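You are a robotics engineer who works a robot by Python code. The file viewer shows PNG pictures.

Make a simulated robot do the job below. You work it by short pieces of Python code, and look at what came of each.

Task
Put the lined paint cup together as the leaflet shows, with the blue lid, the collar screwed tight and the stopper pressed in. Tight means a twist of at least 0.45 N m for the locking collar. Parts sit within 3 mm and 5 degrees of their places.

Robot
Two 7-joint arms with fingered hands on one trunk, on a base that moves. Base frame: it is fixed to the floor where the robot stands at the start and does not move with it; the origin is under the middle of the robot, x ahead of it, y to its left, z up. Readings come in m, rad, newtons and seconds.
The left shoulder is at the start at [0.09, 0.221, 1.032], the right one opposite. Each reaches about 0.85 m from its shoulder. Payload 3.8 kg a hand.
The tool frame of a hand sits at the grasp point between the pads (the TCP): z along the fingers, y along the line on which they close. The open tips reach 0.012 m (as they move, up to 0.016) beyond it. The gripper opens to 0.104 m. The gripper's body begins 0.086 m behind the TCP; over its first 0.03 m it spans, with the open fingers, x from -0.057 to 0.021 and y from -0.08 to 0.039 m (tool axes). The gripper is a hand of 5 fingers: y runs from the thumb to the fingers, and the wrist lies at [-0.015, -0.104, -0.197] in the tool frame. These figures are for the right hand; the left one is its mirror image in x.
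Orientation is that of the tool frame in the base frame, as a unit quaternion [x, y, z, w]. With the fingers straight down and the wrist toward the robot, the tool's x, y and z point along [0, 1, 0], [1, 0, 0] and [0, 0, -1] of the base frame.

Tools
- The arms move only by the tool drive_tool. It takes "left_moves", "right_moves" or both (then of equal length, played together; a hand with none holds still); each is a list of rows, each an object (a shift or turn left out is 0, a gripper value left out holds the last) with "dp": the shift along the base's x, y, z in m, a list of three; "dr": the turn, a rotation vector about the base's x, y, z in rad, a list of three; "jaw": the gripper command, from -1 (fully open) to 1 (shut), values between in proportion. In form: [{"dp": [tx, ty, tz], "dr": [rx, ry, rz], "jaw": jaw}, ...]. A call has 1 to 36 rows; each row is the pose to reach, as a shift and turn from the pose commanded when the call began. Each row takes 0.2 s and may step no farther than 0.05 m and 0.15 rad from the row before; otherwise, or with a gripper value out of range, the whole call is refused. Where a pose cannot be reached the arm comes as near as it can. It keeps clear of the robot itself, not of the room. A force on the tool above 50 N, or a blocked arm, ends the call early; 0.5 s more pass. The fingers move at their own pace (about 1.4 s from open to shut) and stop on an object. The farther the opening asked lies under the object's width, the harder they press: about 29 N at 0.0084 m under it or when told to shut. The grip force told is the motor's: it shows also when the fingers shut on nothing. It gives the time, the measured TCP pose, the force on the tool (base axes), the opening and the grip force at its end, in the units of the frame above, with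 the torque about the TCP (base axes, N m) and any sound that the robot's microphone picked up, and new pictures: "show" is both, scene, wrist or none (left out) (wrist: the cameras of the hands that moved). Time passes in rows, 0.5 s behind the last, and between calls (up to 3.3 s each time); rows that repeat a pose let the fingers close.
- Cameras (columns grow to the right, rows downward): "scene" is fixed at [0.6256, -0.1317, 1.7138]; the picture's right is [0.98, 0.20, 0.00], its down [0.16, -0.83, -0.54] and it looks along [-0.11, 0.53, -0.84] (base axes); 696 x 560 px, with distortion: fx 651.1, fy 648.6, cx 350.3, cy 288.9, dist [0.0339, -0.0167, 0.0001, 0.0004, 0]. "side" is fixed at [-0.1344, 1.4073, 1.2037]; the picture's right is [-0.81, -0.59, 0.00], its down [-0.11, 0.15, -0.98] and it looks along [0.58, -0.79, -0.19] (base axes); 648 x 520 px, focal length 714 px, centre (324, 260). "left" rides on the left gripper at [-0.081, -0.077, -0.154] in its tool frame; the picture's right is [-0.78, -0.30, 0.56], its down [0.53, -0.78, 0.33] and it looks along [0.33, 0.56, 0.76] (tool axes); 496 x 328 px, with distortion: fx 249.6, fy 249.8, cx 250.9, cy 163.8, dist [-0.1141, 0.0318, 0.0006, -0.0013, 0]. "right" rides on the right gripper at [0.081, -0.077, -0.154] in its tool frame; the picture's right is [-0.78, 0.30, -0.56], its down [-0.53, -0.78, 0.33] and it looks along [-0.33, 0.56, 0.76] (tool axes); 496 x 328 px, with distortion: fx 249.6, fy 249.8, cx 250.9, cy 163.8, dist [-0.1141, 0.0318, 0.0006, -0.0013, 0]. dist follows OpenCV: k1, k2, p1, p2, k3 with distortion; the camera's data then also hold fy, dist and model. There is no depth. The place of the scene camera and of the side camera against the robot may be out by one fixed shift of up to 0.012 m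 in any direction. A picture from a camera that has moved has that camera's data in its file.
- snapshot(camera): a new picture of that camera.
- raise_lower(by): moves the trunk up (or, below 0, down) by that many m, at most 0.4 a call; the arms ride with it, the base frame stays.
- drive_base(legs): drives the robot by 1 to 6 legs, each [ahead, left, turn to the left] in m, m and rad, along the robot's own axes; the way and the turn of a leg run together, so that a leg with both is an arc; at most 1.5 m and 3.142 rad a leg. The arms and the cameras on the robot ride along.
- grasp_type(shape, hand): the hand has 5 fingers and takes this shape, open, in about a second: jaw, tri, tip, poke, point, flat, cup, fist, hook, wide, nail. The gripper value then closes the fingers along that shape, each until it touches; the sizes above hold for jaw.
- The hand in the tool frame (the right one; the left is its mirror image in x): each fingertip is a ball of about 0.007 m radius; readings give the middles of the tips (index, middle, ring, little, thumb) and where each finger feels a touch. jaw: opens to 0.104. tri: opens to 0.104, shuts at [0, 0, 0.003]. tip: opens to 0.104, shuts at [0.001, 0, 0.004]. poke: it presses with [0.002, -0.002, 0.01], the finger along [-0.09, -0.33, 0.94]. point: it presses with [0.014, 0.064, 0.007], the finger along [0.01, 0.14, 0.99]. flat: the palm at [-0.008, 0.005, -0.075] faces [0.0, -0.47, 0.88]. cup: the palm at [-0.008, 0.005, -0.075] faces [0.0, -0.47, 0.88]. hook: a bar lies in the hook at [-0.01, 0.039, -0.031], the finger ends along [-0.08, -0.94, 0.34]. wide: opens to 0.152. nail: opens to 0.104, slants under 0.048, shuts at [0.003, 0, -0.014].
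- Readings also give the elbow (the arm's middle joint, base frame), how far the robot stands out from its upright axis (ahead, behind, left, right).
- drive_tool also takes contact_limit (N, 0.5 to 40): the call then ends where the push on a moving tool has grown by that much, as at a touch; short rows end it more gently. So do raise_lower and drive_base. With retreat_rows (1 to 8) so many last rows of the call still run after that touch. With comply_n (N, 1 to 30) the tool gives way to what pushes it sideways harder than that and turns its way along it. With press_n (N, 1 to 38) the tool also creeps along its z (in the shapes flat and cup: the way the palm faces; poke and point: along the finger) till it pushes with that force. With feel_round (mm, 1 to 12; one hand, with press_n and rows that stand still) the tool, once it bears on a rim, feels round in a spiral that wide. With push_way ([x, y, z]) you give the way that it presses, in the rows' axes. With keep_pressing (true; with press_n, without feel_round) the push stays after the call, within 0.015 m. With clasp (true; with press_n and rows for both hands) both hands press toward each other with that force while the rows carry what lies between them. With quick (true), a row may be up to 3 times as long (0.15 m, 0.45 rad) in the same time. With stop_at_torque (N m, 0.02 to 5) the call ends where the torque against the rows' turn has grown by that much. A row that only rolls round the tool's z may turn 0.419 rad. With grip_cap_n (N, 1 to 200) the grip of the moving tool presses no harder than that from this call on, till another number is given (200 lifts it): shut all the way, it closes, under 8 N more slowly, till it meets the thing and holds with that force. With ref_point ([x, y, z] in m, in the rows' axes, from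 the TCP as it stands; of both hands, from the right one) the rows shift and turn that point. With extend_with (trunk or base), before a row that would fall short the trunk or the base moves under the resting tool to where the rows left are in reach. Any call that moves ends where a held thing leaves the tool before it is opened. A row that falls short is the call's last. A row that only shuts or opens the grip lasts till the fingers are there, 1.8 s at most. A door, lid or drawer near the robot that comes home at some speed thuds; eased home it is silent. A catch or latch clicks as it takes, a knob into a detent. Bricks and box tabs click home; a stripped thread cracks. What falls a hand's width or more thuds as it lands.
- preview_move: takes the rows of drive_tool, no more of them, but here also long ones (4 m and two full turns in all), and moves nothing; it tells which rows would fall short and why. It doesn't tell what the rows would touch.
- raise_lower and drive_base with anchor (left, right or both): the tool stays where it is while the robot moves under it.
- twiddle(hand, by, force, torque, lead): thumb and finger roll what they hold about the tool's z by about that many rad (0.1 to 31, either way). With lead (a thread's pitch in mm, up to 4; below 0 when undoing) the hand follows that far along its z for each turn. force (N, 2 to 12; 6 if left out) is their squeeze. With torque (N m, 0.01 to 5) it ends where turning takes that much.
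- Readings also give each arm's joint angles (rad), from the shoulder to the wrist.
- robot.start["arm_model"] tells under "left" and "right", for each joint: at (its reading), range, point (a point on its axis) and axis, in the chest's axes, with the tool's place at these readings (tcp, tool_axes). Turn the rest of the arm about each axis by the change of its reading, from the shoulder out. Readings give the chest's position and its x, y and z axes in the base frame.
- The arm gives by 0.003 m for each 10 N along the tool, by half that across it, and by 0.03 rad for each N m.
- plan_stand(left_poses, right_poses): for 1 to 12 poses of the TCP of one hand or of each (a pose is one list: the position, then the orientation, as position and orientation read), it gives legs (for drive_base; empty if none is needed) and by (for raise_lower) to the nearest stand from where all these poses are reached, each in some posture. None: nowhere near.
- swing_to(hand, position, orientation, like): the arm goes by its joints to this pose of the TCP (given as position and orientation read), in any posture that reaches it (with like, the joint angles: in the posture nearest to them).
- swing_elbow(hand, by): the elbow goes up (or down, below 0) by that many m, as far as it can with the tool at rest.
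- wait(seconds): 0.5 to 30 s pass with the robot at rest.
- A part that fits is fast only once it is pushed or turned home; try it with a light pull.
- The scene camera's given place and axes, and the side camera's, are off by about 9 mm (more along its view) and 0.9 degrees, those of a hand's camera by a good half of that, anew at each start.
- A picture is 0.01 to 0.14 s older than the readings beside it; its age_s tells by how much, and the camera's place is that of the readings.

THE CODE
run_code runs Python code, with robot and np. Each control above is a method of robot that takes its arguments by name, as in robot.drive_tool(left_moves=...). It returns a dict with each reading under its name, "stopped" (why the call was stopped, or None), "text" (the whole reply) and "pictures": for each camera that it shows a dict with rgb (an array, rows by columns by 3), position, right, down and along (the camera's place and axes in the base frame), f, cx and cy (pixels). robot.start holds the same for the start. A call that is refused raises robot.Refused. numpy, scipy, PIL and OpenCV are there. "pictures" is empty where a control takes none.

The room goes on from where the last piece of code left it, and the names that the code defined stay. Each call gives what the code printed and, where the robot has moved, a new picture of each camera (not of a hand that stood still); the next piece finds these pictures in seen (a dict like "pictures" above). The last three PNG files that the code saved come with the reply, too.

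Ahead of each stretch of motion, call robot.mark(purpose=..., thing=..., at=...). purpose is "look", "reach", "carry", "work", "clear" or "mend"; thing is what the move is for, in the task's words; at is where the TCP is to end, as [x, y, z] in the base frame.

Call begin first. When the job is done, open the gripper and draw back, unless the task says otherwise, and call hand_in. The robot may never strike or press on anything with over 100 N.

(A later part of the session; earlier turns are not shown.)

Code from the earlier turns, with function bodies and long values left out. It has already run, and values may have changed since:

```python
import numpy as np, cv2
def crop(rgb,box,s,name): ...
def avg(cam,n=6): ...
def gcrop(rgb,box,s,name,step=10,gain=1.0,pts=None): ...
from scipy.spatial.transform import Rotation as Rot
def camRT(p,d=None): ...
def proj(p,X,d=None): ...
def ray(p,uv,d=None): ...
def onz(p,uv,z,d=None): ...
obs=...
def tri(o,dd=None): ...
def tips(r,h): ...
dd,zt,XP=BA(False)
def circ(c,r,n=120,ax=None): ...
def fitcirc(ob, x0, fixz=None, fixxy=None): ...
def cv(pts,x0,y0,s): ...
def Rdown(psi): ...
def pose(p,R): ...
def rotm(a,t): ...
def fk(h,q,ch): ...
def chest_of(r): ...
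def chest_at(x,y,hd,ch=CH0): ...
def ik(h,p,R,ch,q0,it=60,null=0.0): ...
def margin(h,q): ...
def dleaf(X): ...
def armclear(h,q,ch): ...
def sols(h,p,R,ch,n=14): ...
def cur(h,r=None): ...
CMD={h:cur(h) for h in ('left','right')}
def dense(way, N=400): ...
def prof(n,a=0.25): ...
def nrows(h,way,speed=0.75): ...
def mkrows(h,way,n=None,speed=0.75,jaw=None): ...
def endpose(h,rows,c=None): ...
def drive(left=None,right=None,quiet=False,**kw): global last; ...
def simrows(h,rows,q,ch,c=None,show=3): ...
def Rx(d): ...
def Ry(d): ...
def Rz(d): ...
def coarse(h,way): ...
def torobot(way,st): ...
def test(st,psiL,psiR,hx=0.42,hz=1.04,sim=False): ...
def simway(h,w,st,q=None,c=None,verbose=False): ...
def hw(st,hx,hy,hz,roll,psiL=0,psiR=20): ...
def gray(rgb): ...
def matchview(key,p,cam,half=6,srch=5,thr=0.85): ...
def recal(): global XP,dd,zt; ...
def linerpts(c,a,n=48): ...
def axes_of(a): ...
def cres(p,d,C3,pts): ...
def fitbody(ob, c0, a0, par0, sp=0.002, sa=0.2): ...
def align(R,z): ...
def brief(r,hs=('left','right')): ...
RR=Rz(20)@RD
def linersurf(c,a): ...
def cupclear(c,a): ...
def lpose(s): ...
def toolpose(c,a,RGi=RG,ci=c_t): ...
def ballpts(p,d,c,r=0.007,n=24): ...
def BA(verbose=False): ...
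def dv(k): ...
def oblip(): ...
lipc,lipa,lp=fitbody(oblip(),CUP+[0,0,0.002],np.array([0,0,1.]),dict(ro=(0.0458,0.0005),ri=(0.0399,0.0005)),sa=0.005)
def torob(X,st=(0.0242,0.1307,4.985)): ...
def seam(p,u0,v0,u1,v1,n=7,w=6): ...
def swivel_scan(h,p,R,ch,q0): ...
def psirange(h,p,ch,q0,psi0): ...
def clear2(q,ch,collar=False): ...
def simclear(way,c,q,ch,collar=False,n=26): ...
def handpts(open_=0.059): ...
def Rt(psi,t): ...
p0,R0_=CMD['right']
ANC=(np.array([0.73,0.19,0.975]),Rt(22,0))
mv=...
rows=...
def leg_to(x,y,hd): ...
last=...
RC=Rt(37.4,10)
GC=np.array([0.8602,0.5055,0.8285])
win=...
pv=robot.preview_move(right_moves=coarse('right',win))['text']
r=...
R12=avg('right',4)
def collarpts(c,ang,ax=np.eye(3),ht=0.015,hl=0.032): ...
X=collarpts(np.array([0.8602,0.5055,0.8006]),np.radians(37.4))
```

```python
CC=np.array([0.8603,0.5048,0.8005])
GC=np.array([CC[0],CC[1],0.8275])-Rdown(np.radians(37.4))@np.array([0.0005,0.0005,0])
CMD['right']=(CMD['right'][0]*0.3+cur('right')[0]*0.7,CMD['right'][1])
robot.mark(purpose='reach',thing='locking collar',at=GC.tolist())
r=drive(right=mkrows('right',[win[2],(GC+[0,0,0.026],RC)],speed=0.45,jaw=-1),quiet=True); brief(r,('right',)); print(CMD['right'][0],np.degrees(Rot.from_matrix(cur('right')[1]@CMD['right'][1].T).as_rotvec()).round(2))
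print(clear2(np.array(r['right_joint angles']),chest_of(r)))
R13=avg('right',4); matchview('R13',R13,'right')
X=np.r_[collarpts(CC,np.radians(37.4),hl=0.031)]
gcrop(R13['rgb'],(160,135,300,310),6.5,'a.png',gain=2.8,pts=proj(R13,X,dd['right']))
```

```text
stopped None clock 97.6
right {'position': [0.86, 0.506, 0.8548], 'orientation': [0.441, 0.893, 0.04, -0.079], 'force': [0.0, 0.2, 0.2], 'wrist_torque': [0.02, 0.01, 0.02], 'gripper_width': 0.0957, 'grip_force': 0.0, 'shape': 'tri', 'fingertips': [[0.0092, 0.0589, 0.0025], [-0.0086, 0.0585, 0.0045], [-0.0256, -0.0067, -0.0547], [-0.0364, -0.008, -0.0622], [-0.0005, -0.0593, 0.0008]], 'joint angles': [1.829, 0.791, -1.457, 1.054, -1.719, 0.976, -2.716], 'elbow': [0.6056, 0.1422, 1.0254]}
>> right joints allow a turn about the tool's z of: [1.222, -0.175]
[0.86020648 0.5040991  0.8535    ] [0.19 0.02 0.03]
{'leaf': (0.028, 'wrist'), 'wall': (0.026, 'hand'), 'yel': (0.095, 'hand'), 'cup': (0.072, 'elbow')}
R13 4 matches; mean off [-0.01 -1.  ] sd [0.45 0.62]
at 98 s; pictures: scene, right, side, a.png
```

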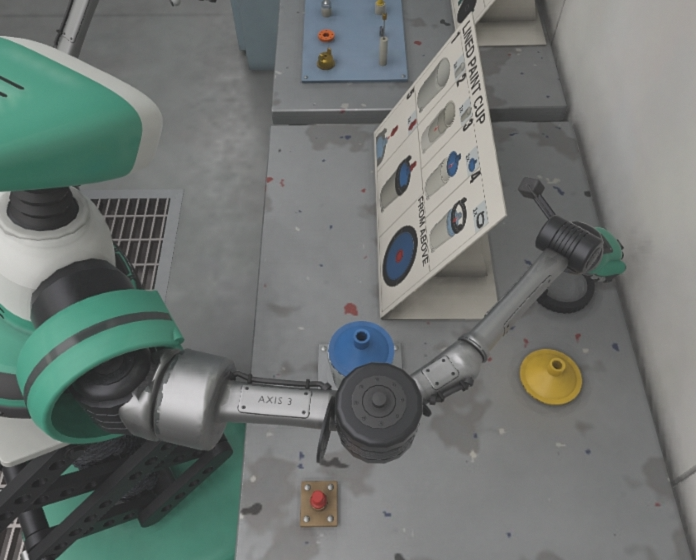

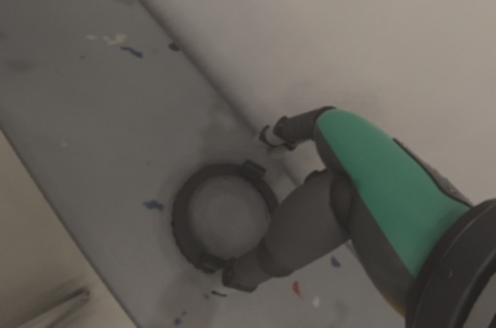

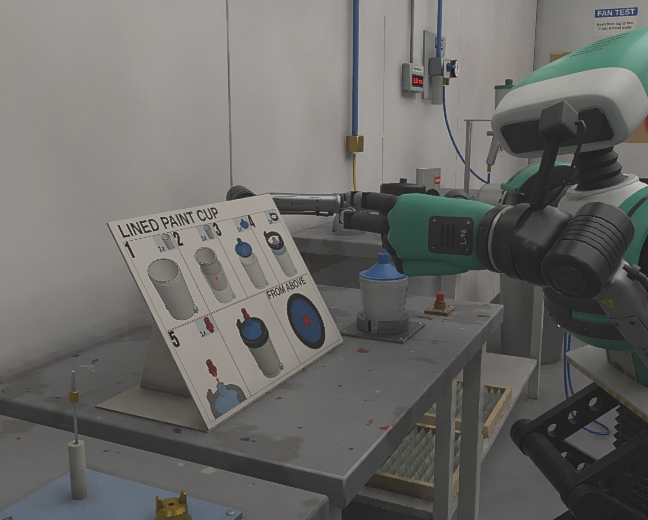

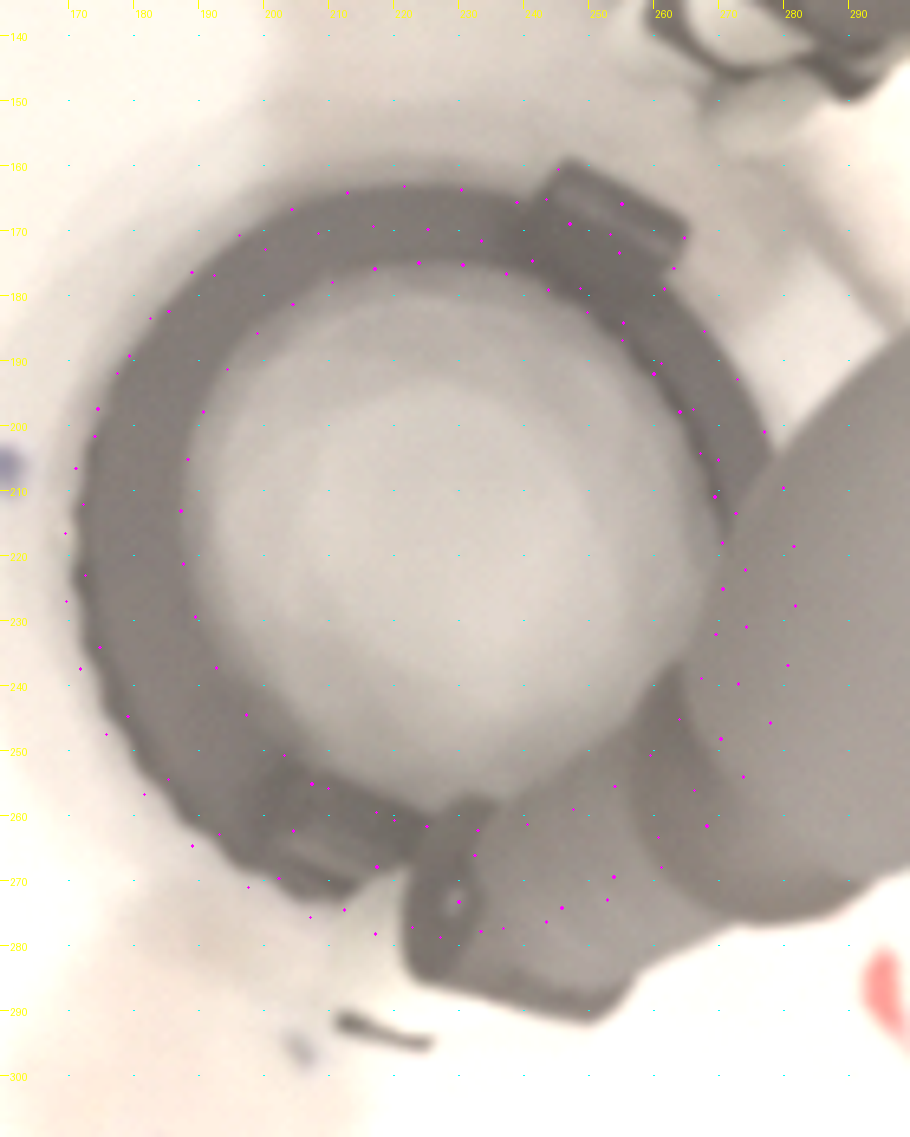

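```python
p0=CMD['right'][0]
tgt=p0+np.array([0.0009,-0.0007,-0.0268])
robot.mark(purpose='reach',thing='locking collar',at=tgt.tolist())
r=drive(right=mkrows('right',[(tgt+[0,0,0.016],RC),(tgt,RC)],n=6,jaw=-1),contact_limit=4,quiet=True); print(r['stopped'],r['right_position'],r['right_force'],r.get('right_touch'))
if not r['stopped']:
    r=drive(right=[{'jaw':1.0}]*4,grip_cap_n=25,quiet=True); brief(r,('right',))
R14=avg('right',4); p,R=cur('right')
X=np.r_[collarpts(CC,np.radians(37.4),hl=0.031)]
gcrop(R14['rgb'],(170,120,320,305),6,'a.png',gain=2.6,pts=proj(R14,X,dd['right']))
```

```text
None [0.8602, 0.5045, 0.8263] [0.3, 0.2, 0.9] None
stopped None clock 101.0
right {'position': [0.8597, 0.5049, 0.826], 'orientation': [0.442, 0.893, 0.039, -0.081], 'force': [-0.1, -0.5, 0.8], 'mean force': [-0.08, -0.09, 0.59], 'wrist_torque': [-0.03, -0.02, 0.04], 'gripper_width': 0.0923, 'grip_force': 25.1, 'shape': 'tri', 'fingertips': [[0.0095, 0.0547, 0.0031], [-0.0085, 0.0546, 0.004], [-0.0237, -0.0068, -0.0606], [-0.0361, -0.0071, -0.067], [-0.0013, -0.0526, 0.0036]], 'touch': [[0.0093, 0.0496, -0.0069], [-0.0077, 0.0505, 0.0042], None, None, [0.0004, -0.0485, -0.0085]], 'joint angles': [1.784, 0.791, -1.464, 1.054, -1.73, 0.925, -2.71], 'elbow': [0.6039, 0.1443, 1.0153]}
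>> right joints allow a turn about the tool's z of: [1.222, -0.175]
at 101 s; pictures: scene, right, side, a.png
```

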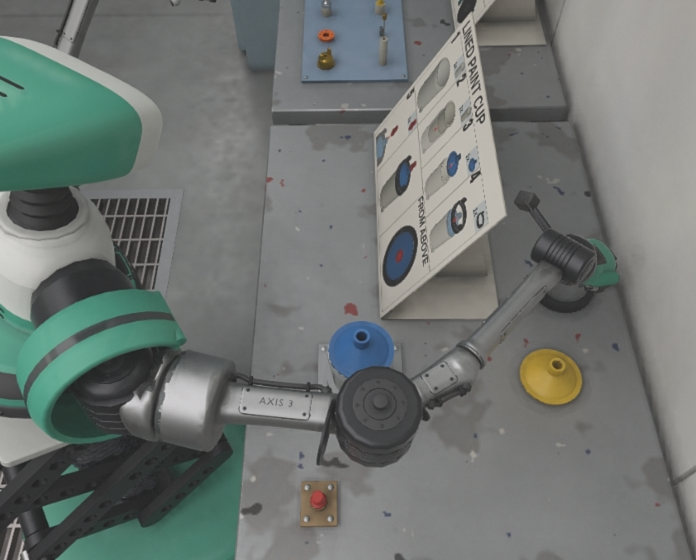

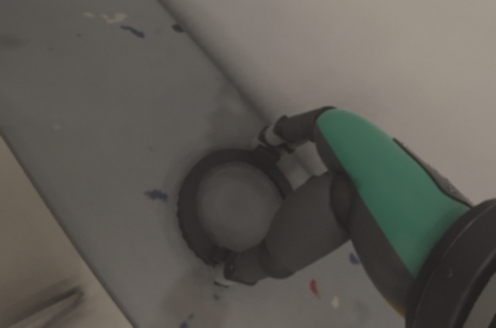

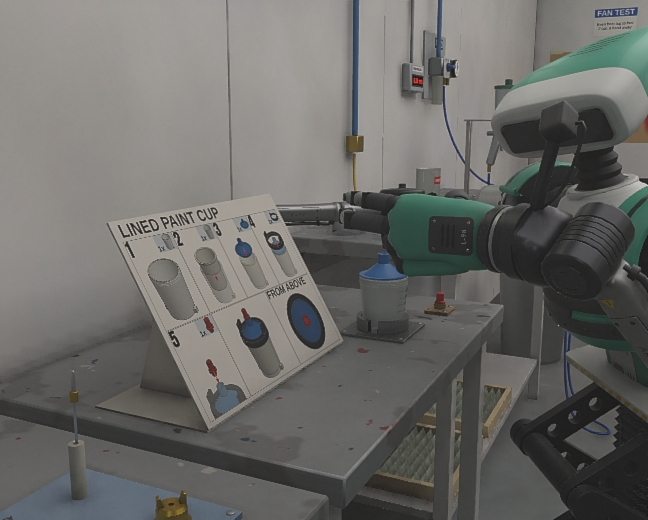

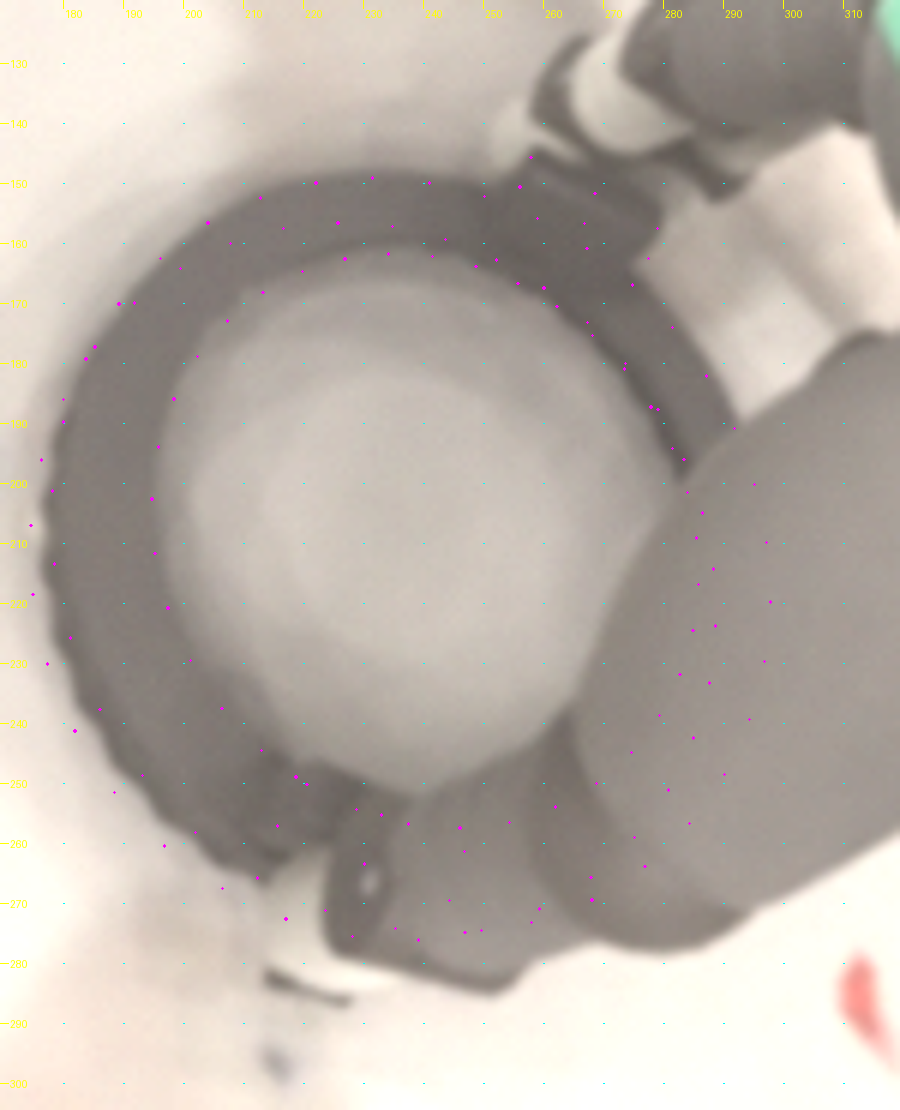

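```python
p,R=cur('right'); CMD['right']=((CMD['right'][0]+p)/2,CMD['right'][1]); p0=CMD['right'][0]
ANC2=(np.array([0.72,0.215,1.0]),Rt(34,10))
wout=[(p0+[0.001,-0.003,0.024],RC),(np.array([0.865,0.455,0.874]),Ry(3)@Rt(35,10)),(np.array([0.866,0.39,0.902]),Ry(6)@Rt(31,9)),(np.array([0.82,0.28,0.945]),Ry(3)@Rt(31,9)),ANC2]
q=simclear(wout,CMD['right'],np.array(last['right_joint angles']),chest_of(last),True,n=12)
pv=robot.preview_move(right_moves=coarse('right',wout))['text']; print(pv)
if pv.startswith('every row'):
    robot.mark(purpose='carry',thing='locking collar',at=[0.565,0.275,0.93])
    r=drive(right=mkrows('right',wout,speed=0.5),quiet=True); brief(r,('right',))
    if not r['stopped'] and r.get('right_touch') and r['right_gripper_width']>0.08:
        r=robot.drive_base(legs=[leg_to(0.095,0.228,8)],anchor='right'); last=r; brief(r,('right',)); print(r['robot x, y, heading'])
        for h in CMD: CMD[h]=cur(h)
        PCs=np.array([0.5647,0.2751,0.93])
        w=[(PCs+[0,0,0.065],Rt(40,10)),(PCs,Rt(40,10))]
        rows=coarse('right',w); base=Rot.from_rotvec(rows[-1]['dr'])
        rows+=[{'dp':rows[-1]['dp'],'dr':(Rot.from_rotvec([0,0,-np.radians(a)])*base).as_rotvec().tolist()} for a in range(20,281,20)]
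        print(robot.preview_move(right_moves=rows)['text'])
```

```text
[0.86  0.504 0.826] 0.0000 [ 1.8  0.8 -1.5  1.1 -1.7  0.9 -2.7] [0.61 0.14 1.02] {'leaf': (0.041, 'wrist'), 'wall': (0.027, 'hand'), 'yel': (0.08, 'collar'), 'cup': (0.065, 'elbow')}
[0.862 0.495 0.858] 0.0000 [ 1.8  0.8 -1.5  1.1 -1.7  1.  -2.7] [0.61 0.14 1.03] {'leaf': (0.029, 'wrist'), 'wall': (0.027, 'hand'), 'yel': (0.072, 'collar'), 'cup': (0.078, 'elbow')}
[0.865 0.457 0.873] 0.0000 [ 1.9  0.9 -1.4  1.1 -1.7  1.1 -2.7] [0.6  0.11 1.03] {'leaf': (0.032, 'cam'), 'wall': (0.029, 'hand'), 'yel': (0.045, 'collar'), 'cup': (0.1, 'elbow')}
[0.866 0.423 0.888] 0.0000 [ 1.9  1.  -1.4  1.2 -1.7  1.1 -2.7] [0.6  0.08 1.04] {'leaf': (0.033, 'cam'), 'wall': (0.034, 'hand'), 'yel': (0.035, 'collar'), 'cup': (0.12, 'elbow')}
[0.866 0.39  0.902] 0.0000 [ 1.9  1.1 -1.4  1.2 -1.6  1.2 -2.7] [0.6  0.06 1.04] {'leaf': (0.043, 'cam'), 'wall': (0.039, 'hand'), 'yel': (0.02, 'collar'), 'cup': (0.139, 'elbow')}
[0.86  0.355 0.915] 0.0000 [ 1.9  1.2 -1.4  1.3 -1.6  1.2 -2.7] [0.59 0.03 1.04] {'leaf': (0.061, 'cam'), 'wall': (0.052, 'hand'), 'yel': (0.033, 'collar'), 'cup': (0.163, 'elbow')}
[0.846 0.321 0.927] 0.0000 [ 1.9  1.3 -1.4  1.5 -1.6  1.2 -2.7] [ 0.57 -0.    1.04] {'leaf': (0.084, 'cam'), 'wall': (0.073, 'hand'), 'yel': (0.054, 'collar'), 'cup': (0.178, 'hand')}
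[0.828 0.291 0.939] 0.0000 [ 1.9  1.4 -1.4  1.6 -1.6  1.2 -2.7] [ 0.56 -0.03  1.04] {'leaf': (0.112, 'cam'), 'wall': (0.097, 'hand'), 'yel': (0.06, 'collar'), 'cup': (0.162, 'hand')}
[0.809 0.267 0.953] 0.0000 [ 2.   1.5 -1.3  1.7 -1.6  1.3 -2.7] [ 0.54 -0.06  1.04] {'leaf': (0.139, 'cam'), 'wall': (0.121, 'hand'), 'yel': (0.077, 'collar'), 'cup': (0.146, 'collar')}
[0.784 0.246 0.968] 0.0000 [ 2.   1.6 -1.3  1.8 -1.6  1.3 -2.7] [ 0.52 -0.08  1.04] {'leaf': (0.143, 'collar'), 'wall': (0.15, 'hand'), 'yel': (0.101, 'collar'), 'cup': (0.128, 'collar')}
[0.754 0.229 0.983] 0.0000 [ 2.   1.7 -1.3  1.9 -1.5  1.4 -2.7] [ 0.5  -0.1   1.04] {'leaf': (0.142, 'collar'), 'wall': (0.184, 'hand'), 'yel': (0.131, 'collar'), 'cup': (0.109, 'collar')}
[0.72  0.215 1.   ] 0.0000 [ 2.   1.8 -1.2  2.  -1.5  1.4 -2.7] [ 0.48 -0.11  1.03] {'leaf': (0.145, 'collar'), 'wall': (0.22, 'hand'), 'yel': (0.164, 'collar'), 'cup': (0.097, 'collar')}
every row is in reach
right fingertips at the last pose, as now bent (base frame): [[0.761, 0.254, 1.0], [0.77, 0.24, 0.996], [0.736, 0.183, 1.061], [0.743, 0.172, 1.063], [0.677, 0.185, 0.998]]
stopped None clock 107.9
right {'position': [0.7198, 0.2147, 0.9995], 'orientation': [0.47, 0.878, 0.041, -0.076], 'force': [-0.4, 0.0, 0.0], 'wrist_torque': [0.03, 0.0, 0.0], 'gripper_width': 0.0923, 'grip_force': 24.7, 'shape': 'tri', 'fingertips': [[0.0095, 0.0547, 0.0031], [-0.0085, 0.0546, 0.004], [-0.025, -0.0042, -0.0642], [-0.0376, -0.0055, -0.0702], [-0.0013, -0.0526, 0.0036]], 'touch': [[0.0093, 0.0499, -0.0067], [-0.0091, 0.0507, 0.0043], None, None, [-0.0001, -0.0477, -0.0083]], 'joint angles': [2.019, 1.78, -1.196, 2.005, -1.484, 1.407, -2.684], 'elbow': [0.4834, -0.1093, 1.0306]}
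>> right joints allow a turn about the tool's z of: [1.047, -0.175]
stopped None clock 113.4
right {'position': [0.7191, 0.2087, 0.9996], 'orientation': [0.472, 0.877, 0.043, -0.076], 'force': [0.5, -0.2, 0.0], 'wrist_torque': [0.03, -0.02, -0.02], 'gripper_width': 0.0922, 'grip_force': 24.8, 'shape': 'tri', 'fingertips': [[0.0095, 0.0547, 0.0031], [-0.0088, 0.0555, 0.0042], [-0.025, -0.0042, -0.0642], [-0.0376, -0.0055, -0.0702], [-0.0007, -0.0538, 0.0034]], 'touch': [[0.0082, 0.0494, -0.007], [-0.0088, 0.0505, 0.0042], None, None, [0.0003, -0.0481, -0.0074]], 'joint angles': [2.016, 0.754, -1.323, 1.564, -1.553, 1.264, -2.7], 'elbow': [0.4599, -0.1272, 1.0777]}
[0.0936, 0.2269, 0.124]
right hand would fall short: row 12, 13, 14, 15, 16 (row 12: joint 7 at its end (1 is at the shoulder); short by 0.001 m and 2.251 rad; another posture of the arm reaches the last pose; with extend_with the robot looks for a place from which the rows are in reach)
right fingertips at the last pose, as now bent (base frame): [[0.529, 0.318, 0.929], [0.544, 0.327, 0.925], [0.598, 0.29, 0.99], [0.609, 0.295, 0.993], [0.592, 0.229, 0.927]]
at 113 s; pictures: scene, right, left, side
```

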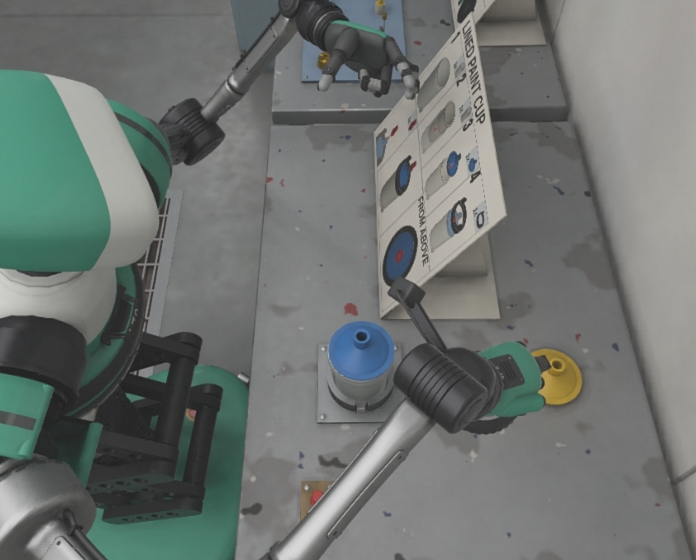

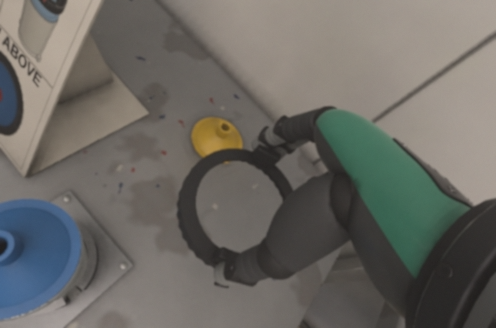

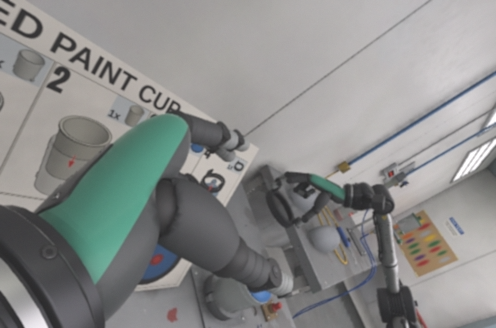

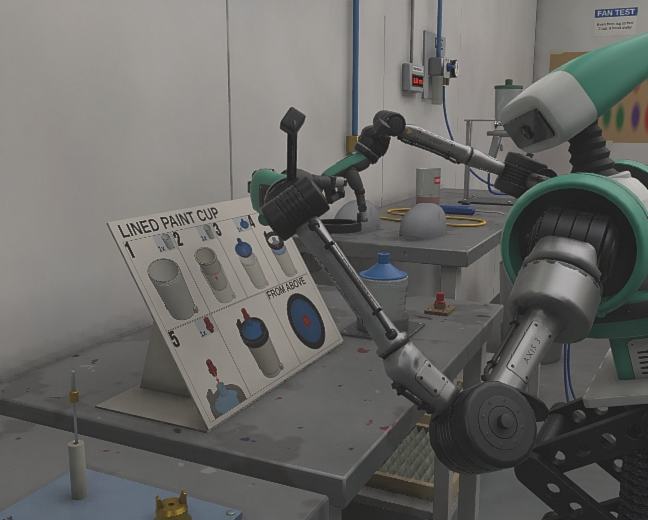

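```python
R15=avg('right',4); D15=avg('side',3); S15=avg('scene',3); L15=avg('left',4); r15=last
matchview('R15',R15,'right')
p,R=cur('right'); Rcol=R@RC.T   # collar axes if it has not moved in the hand
c0=p+R@(RC.T@(CC-np.array([0.8597,0.5049,0.826]))+[0,0.001,0])
X=collarpts(c0,np.radians(37.4),Rcol,hl=0.031)
gcrop(R15['rgb'],(165,130,310,290),7,'a.png',gain=2.2,pts=proj(R15,X,dd['right']))
gcrop(D15['rgb'],(305,190,420,300),9,'b.png',gain=2.2,pts=proj(D15,np.r_[X,circ(lipc+[0,0,0.0417],0.0114,12)],dd['side']))
gcrop(S15['rgb'],(315,305,410,420),9,'c.png',gain=1.2,pts=proj(S15,np.r_[circ(lipc+[0,0,0.003],0.046,36),circ(lipc+[0,0,0.0417],0.0072,12)],dd['scene']))
print(c0,Rcol[:,2])
```

```text
R15 14 matches; mean off [-0.1  -0.71] sd [0.21 0.17]
[0.72060002 0.20916773 0.97410524] [-0.00288773 -0.002305    0.99999317]
at 116 s; pictures: a.png, b.png, c.png
```

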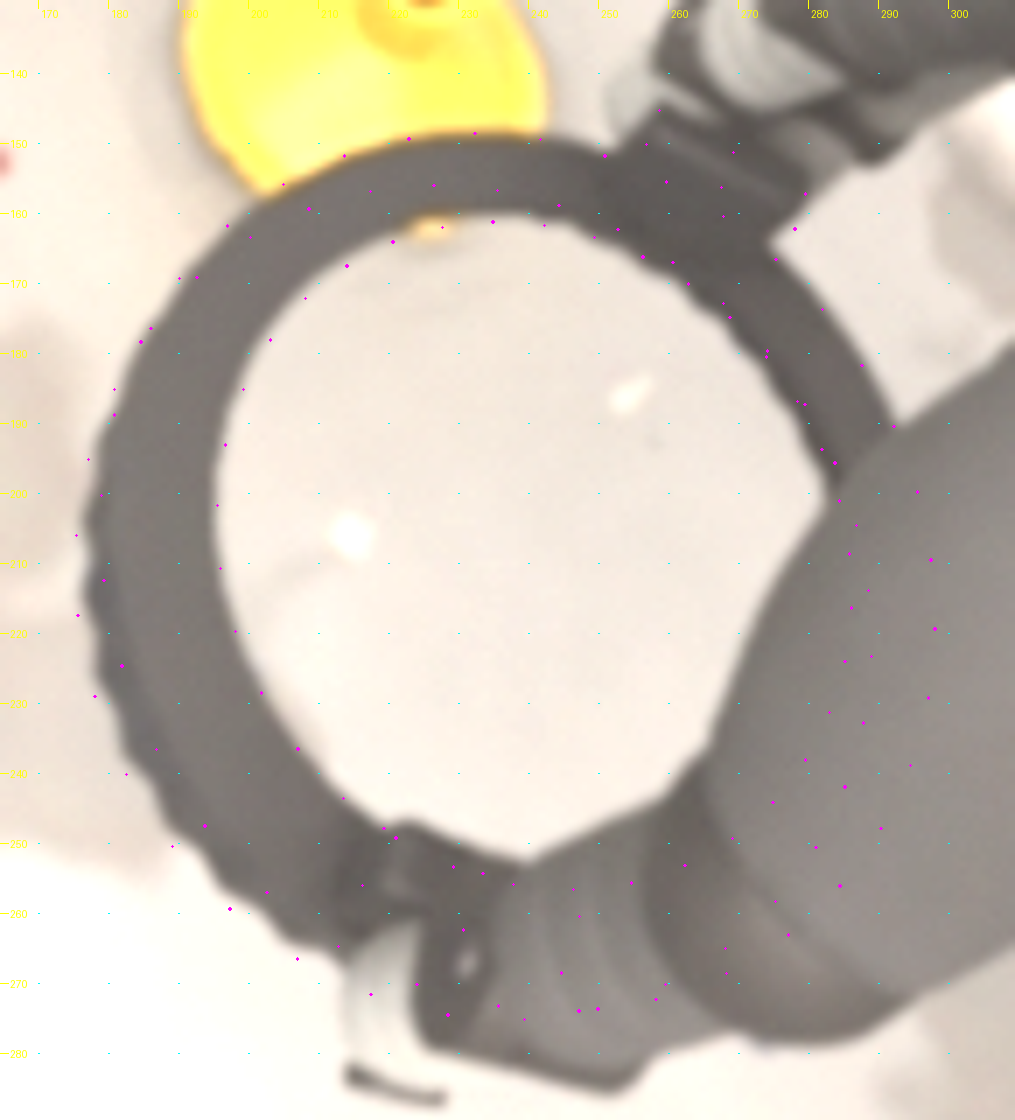

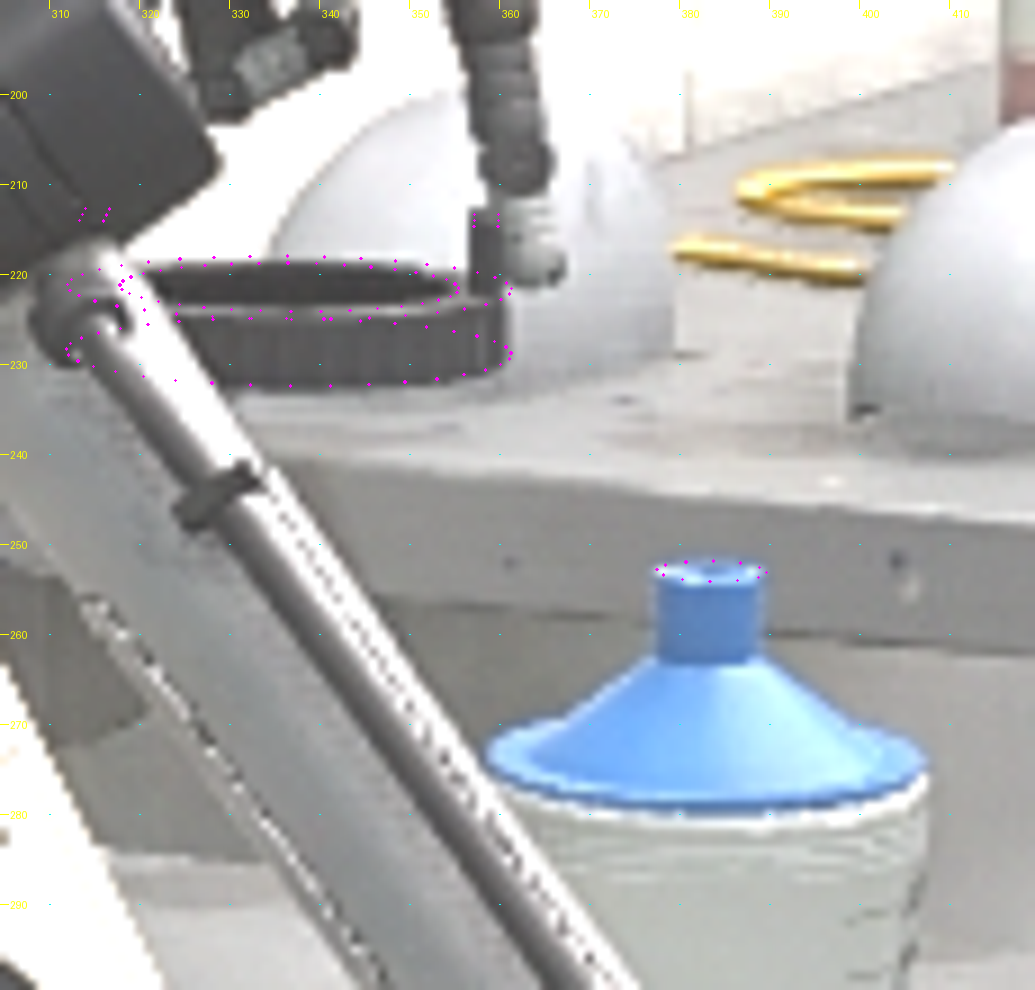

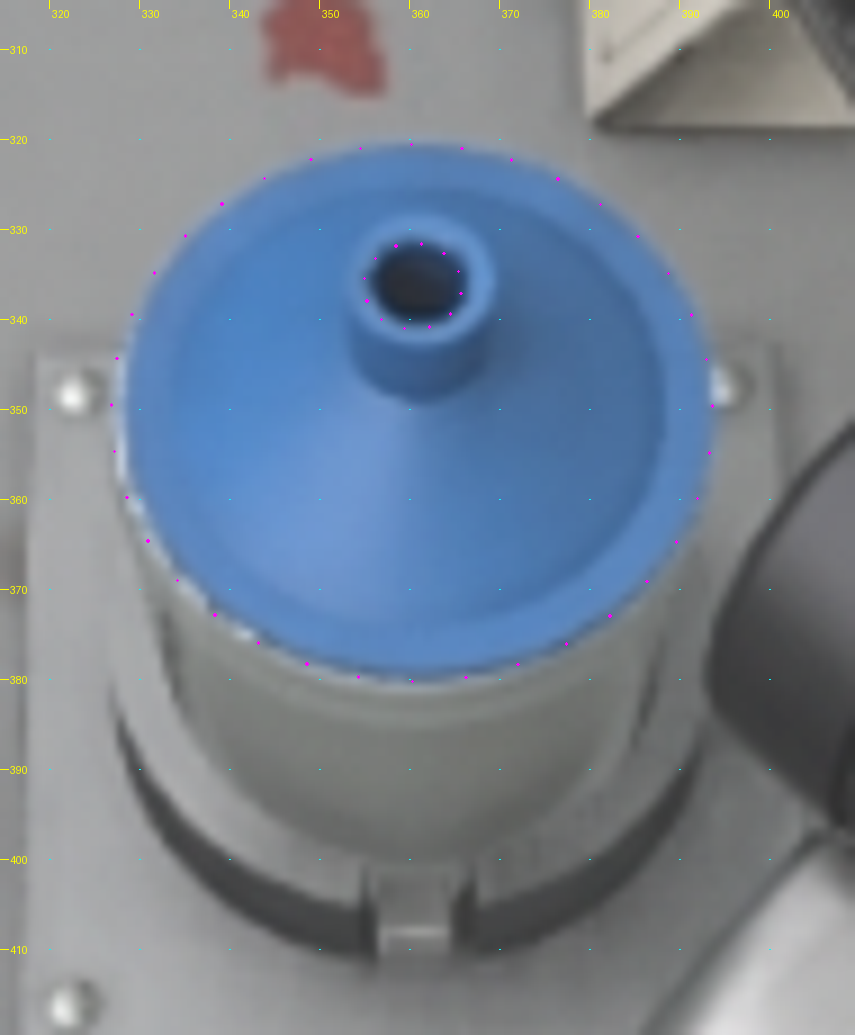

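```python
p,R=cur('right'); CMD['right']=(p,R)
cin=(c0-p)@R+np.array([-0.0003,0.0004,0]); print('collar bottom centre in tool',cin.round(4))
AX=np.array([0.5650,0.2753])
def colpose(z,psi):
    R_=Rt(psi,10); return np.array([AX[0],AX[1],z])-R_@cin,R_
PSI0=50
w=[(colpose(0.976,PSI0-4)[0]+[0.03,-0.012,0],Rt(PSI0-4,10)),colpose(0.958,PSI0),colpose(0.9185,PSI0)]
rows=coarse('right',w); rv=np.array(rows[-1]['dr'])
def unwrap(rv,prev):
    n=np.linalg.norm(rv)
    if n<1e-9: return rv
    return min([rv*(1+2*np.pi*k/n) for k in (-1,0,1)],key=lambda x:np.linalg.norm(x-prev))
for a in range(20,301,20):
    p_,R_=colpose(0.9,PSI0-a); rv=unwrap(Rot.from_matrix(R_@R.T).as_rotvec(),rv); rows.append({'dp':(p_-p).tolist(),'dr':rv.tolist()})
pv=robot.preview_move(right_moves=rows)['text']; print(pv)
if robot.preview_move(right_moves=coarse('right',w))['text'].startswith('every row'):
    robot.mark(purpose='carry',thing='locking collar',at=colpose(0.902,PSI0)[0].tolist())
    r=drive(right=mkrows('right',w,speed=0.5),quiet=True); brief(r,('right',)); print(CMD['right'][0])
    R16=avg('right',4); D16=avg('side',3); S16=avg('scene',3); L16=avg('left',4); r16=last
    p,R=cur('right'); c0=p+R@cin; Rcol=R@RC.T
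    X=np.r_[collarpts(c0,np.radians(37.4),Rcol,hl=0.031)]
    gcrop(R16['rgb'],(165,130,310,290),7,'a.png',gain=2.0,pts=proj(R16,np.r_[X,circ([0.5653,0.2755,0.9503],0.0072,12)],dd['right']))
    gcrop(D16['rgb'],(345,230,425,305),13,'b.png',gain=2.2,pts=proj(D16,X,dd['side']))
    gcrop(S16['rgb'],(310,295,415,410),9,'c.png',gain=1.8,pts=proj(S16,X,dd['scene']))
```

```text
collar bottom centre in tool [-0.0052  0.0018  0.025 ]
every row is in reach
right fingertips at the last pose, as now bent (base frame): [[0.537, 0.322, 0.925], [0.554, 0.327, 0.92], [0.6, 0.282, 0.986], [0.612, 0.285, 0.988], [0.584, 0.223, 0.924]]
stopped None clock 121.1
right {'position': [0.5633, 0.2749, 0.9433], 'orientation': [0.34, 0.936, 0.03, -0.085], 'force': [-0.8, 0.1, 0.1], 'wrist_torque': [0.01, 0.0, 0.03], 'gripper_width': 0.0923, 'grip_force': 25.0, 'shape': 'tri', 'fingertips': [[0.0094, 0.0544, 0.0038], [-0.0079, 0.0537, 0.0041], [-0.025, -0.0042, -0.0642], [-0.0376, -0.0055, -0.0702], [-0.0008, -0.0547, 0.0025]], 'touch': [[0.0087, 0.0503, -0.0065], [-0.008, 0.0505, 0.005], None, None, [0.0011, -0.0479, -0.0082]], 'joint angles': [1.937, 0.831, -1.328, 2.077, -1.569, 1.169, -2.536], 'elbow': [0.452, -0.1454, 1.0531]}
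>> right joints allow a turn about the tool's z of: [5.934, -0.349]
[0.56326641 0.27438415 0.94405209]
at 122 s; pictures: scene, right, side, a.png, b.png, c.png
```

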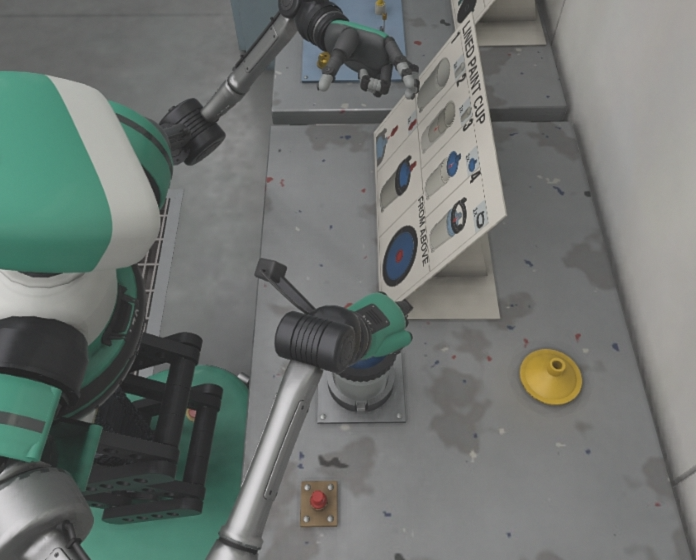

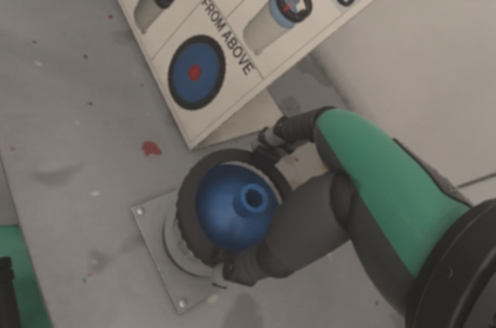

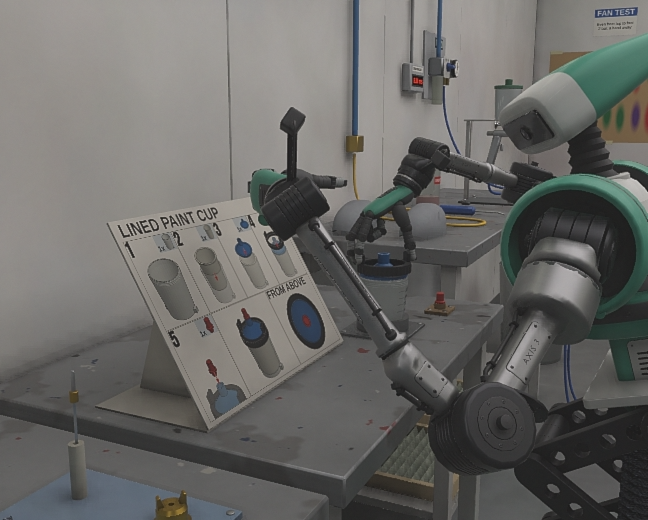

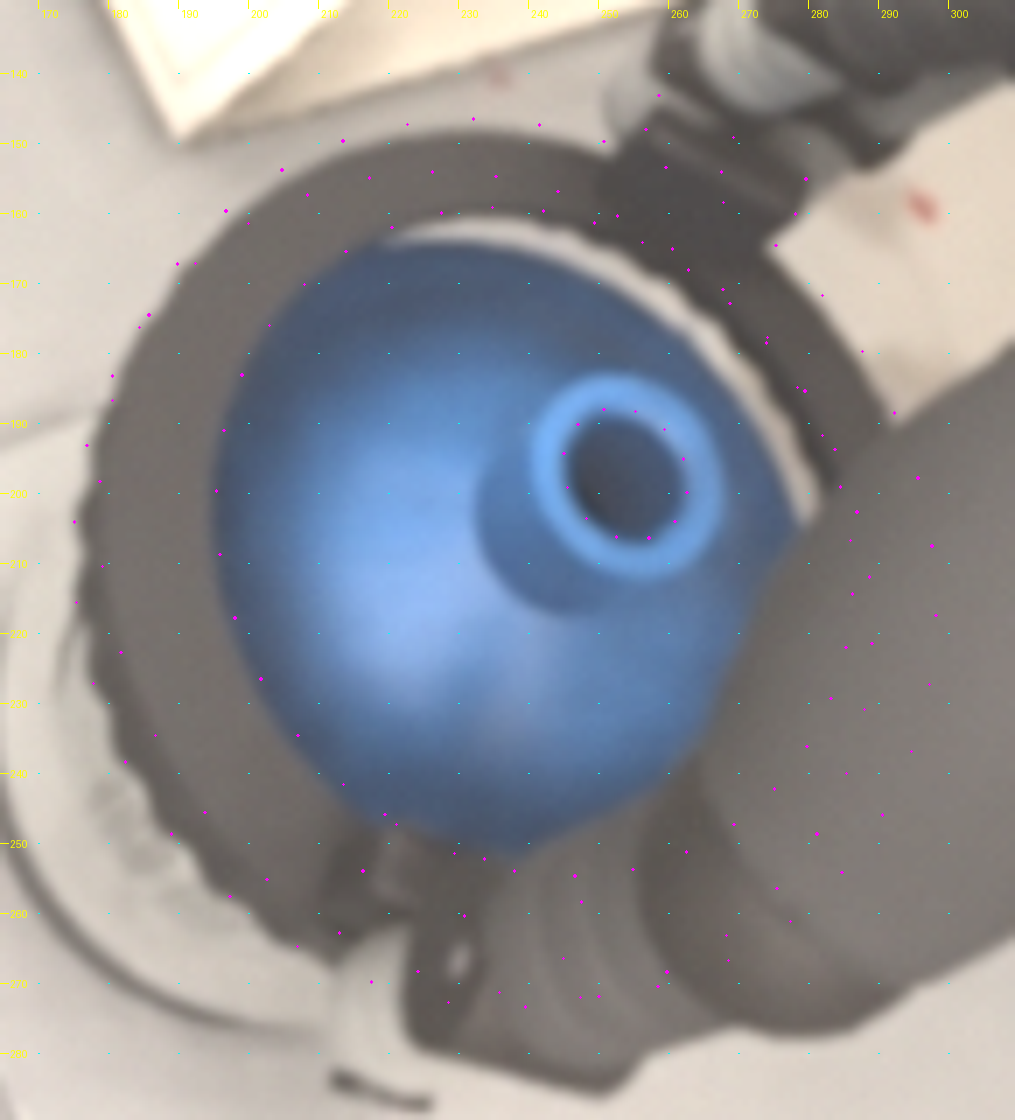

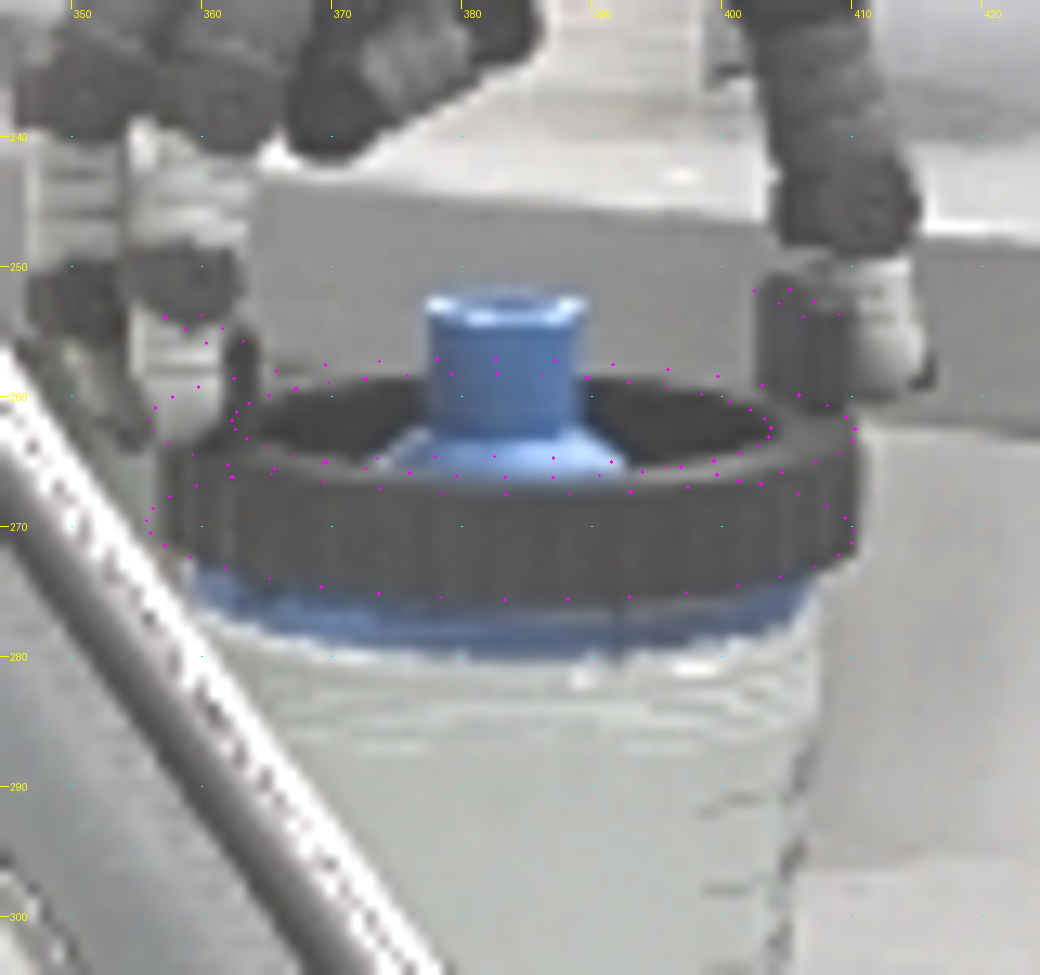

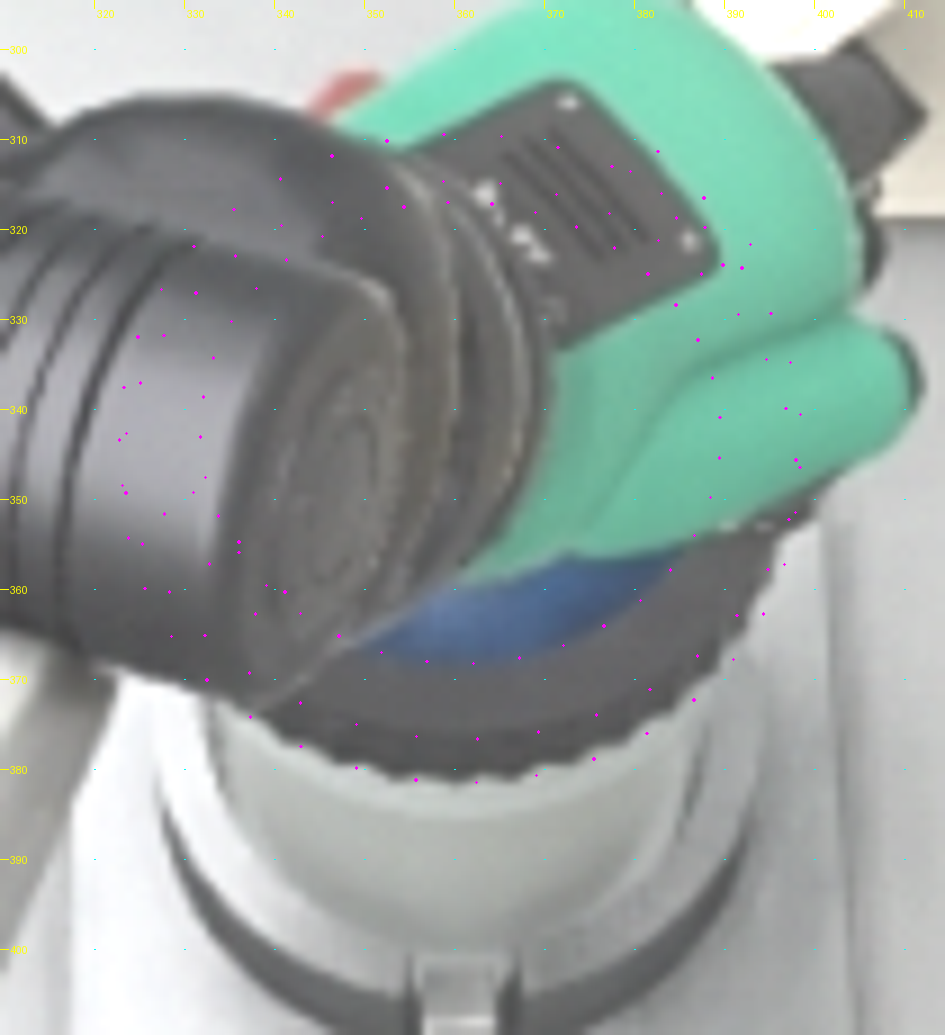

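```python
p0,R0_=CMD['right']; sh=np.array([0.001,0.0005,0])
rows=mkrows('right',[(p0+sh+[0,0,-0.004],R0_),(p0+sh+[0,0,-0.023],R0_)],n=10)
r=drive(right=rows,contact_limit=5,quiet=True); brief(r,('right',))
p,R=cur('right'); print('collar bottom',(p+R@cin).round(4))
D17=avg('side',3); R17=avg('right',3)
gcrop(D17['rgb'],(345,230,425,305),13,'b.png',gain=2.2)
gcrop(R17['rgb'],(165,130,310,290),7,'a.png',gain=2.0)
```

```text
stopped stopped in row 9 (right hand): the force on the tool changed by as much as was asked; the commanded pose now lies on the row's line, as far along as the tool got clock 126.2
right {'position': [0.5642, 0.2761, 0.9287], 'orientation': [0.341, 0.936, 0.031, -0.085], 'force': [-0.5, 1.2, 1.5], 'wrist_torque': [0.1, -0.08, 0.02], 'gripper_width': 0.0904, 'grip_force': 25.2, 'shape': 'tri', 'fingertips': [[0.01, 0.0507, 0.0042], [-0.0085, 0.0516, 0.0046], [-0.025, -0.0042, -0.0642], [-0.0376, -0.0055, -0.0702], [-0.0008, -0.0508, 0.0036]], 'touch': [[0.0088, 0.0506, -0.0032], [-0.0093, 0.0501, 0.0054], None, None, [-0.0009, -0.0476, -0.0061]], 'joint angles': [1.911, 0.84, -1.342, 2.094, -1.604, 1.145, -2.532], 'elbow': [0.454, -0.1462, 1.0472]}
>> right joints allow a turn about the tool's z of: [5.934, -0.349]
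>> stopped in row 9 (right hand): the force on the tool changed by as much as was asked; the commanded pose now lies on the row's line, as far along as the tool got
collar bottom [0.5658 0.2771 0.9031]
at 127 s; pictures: scene, right, side, b.png, a.png
```

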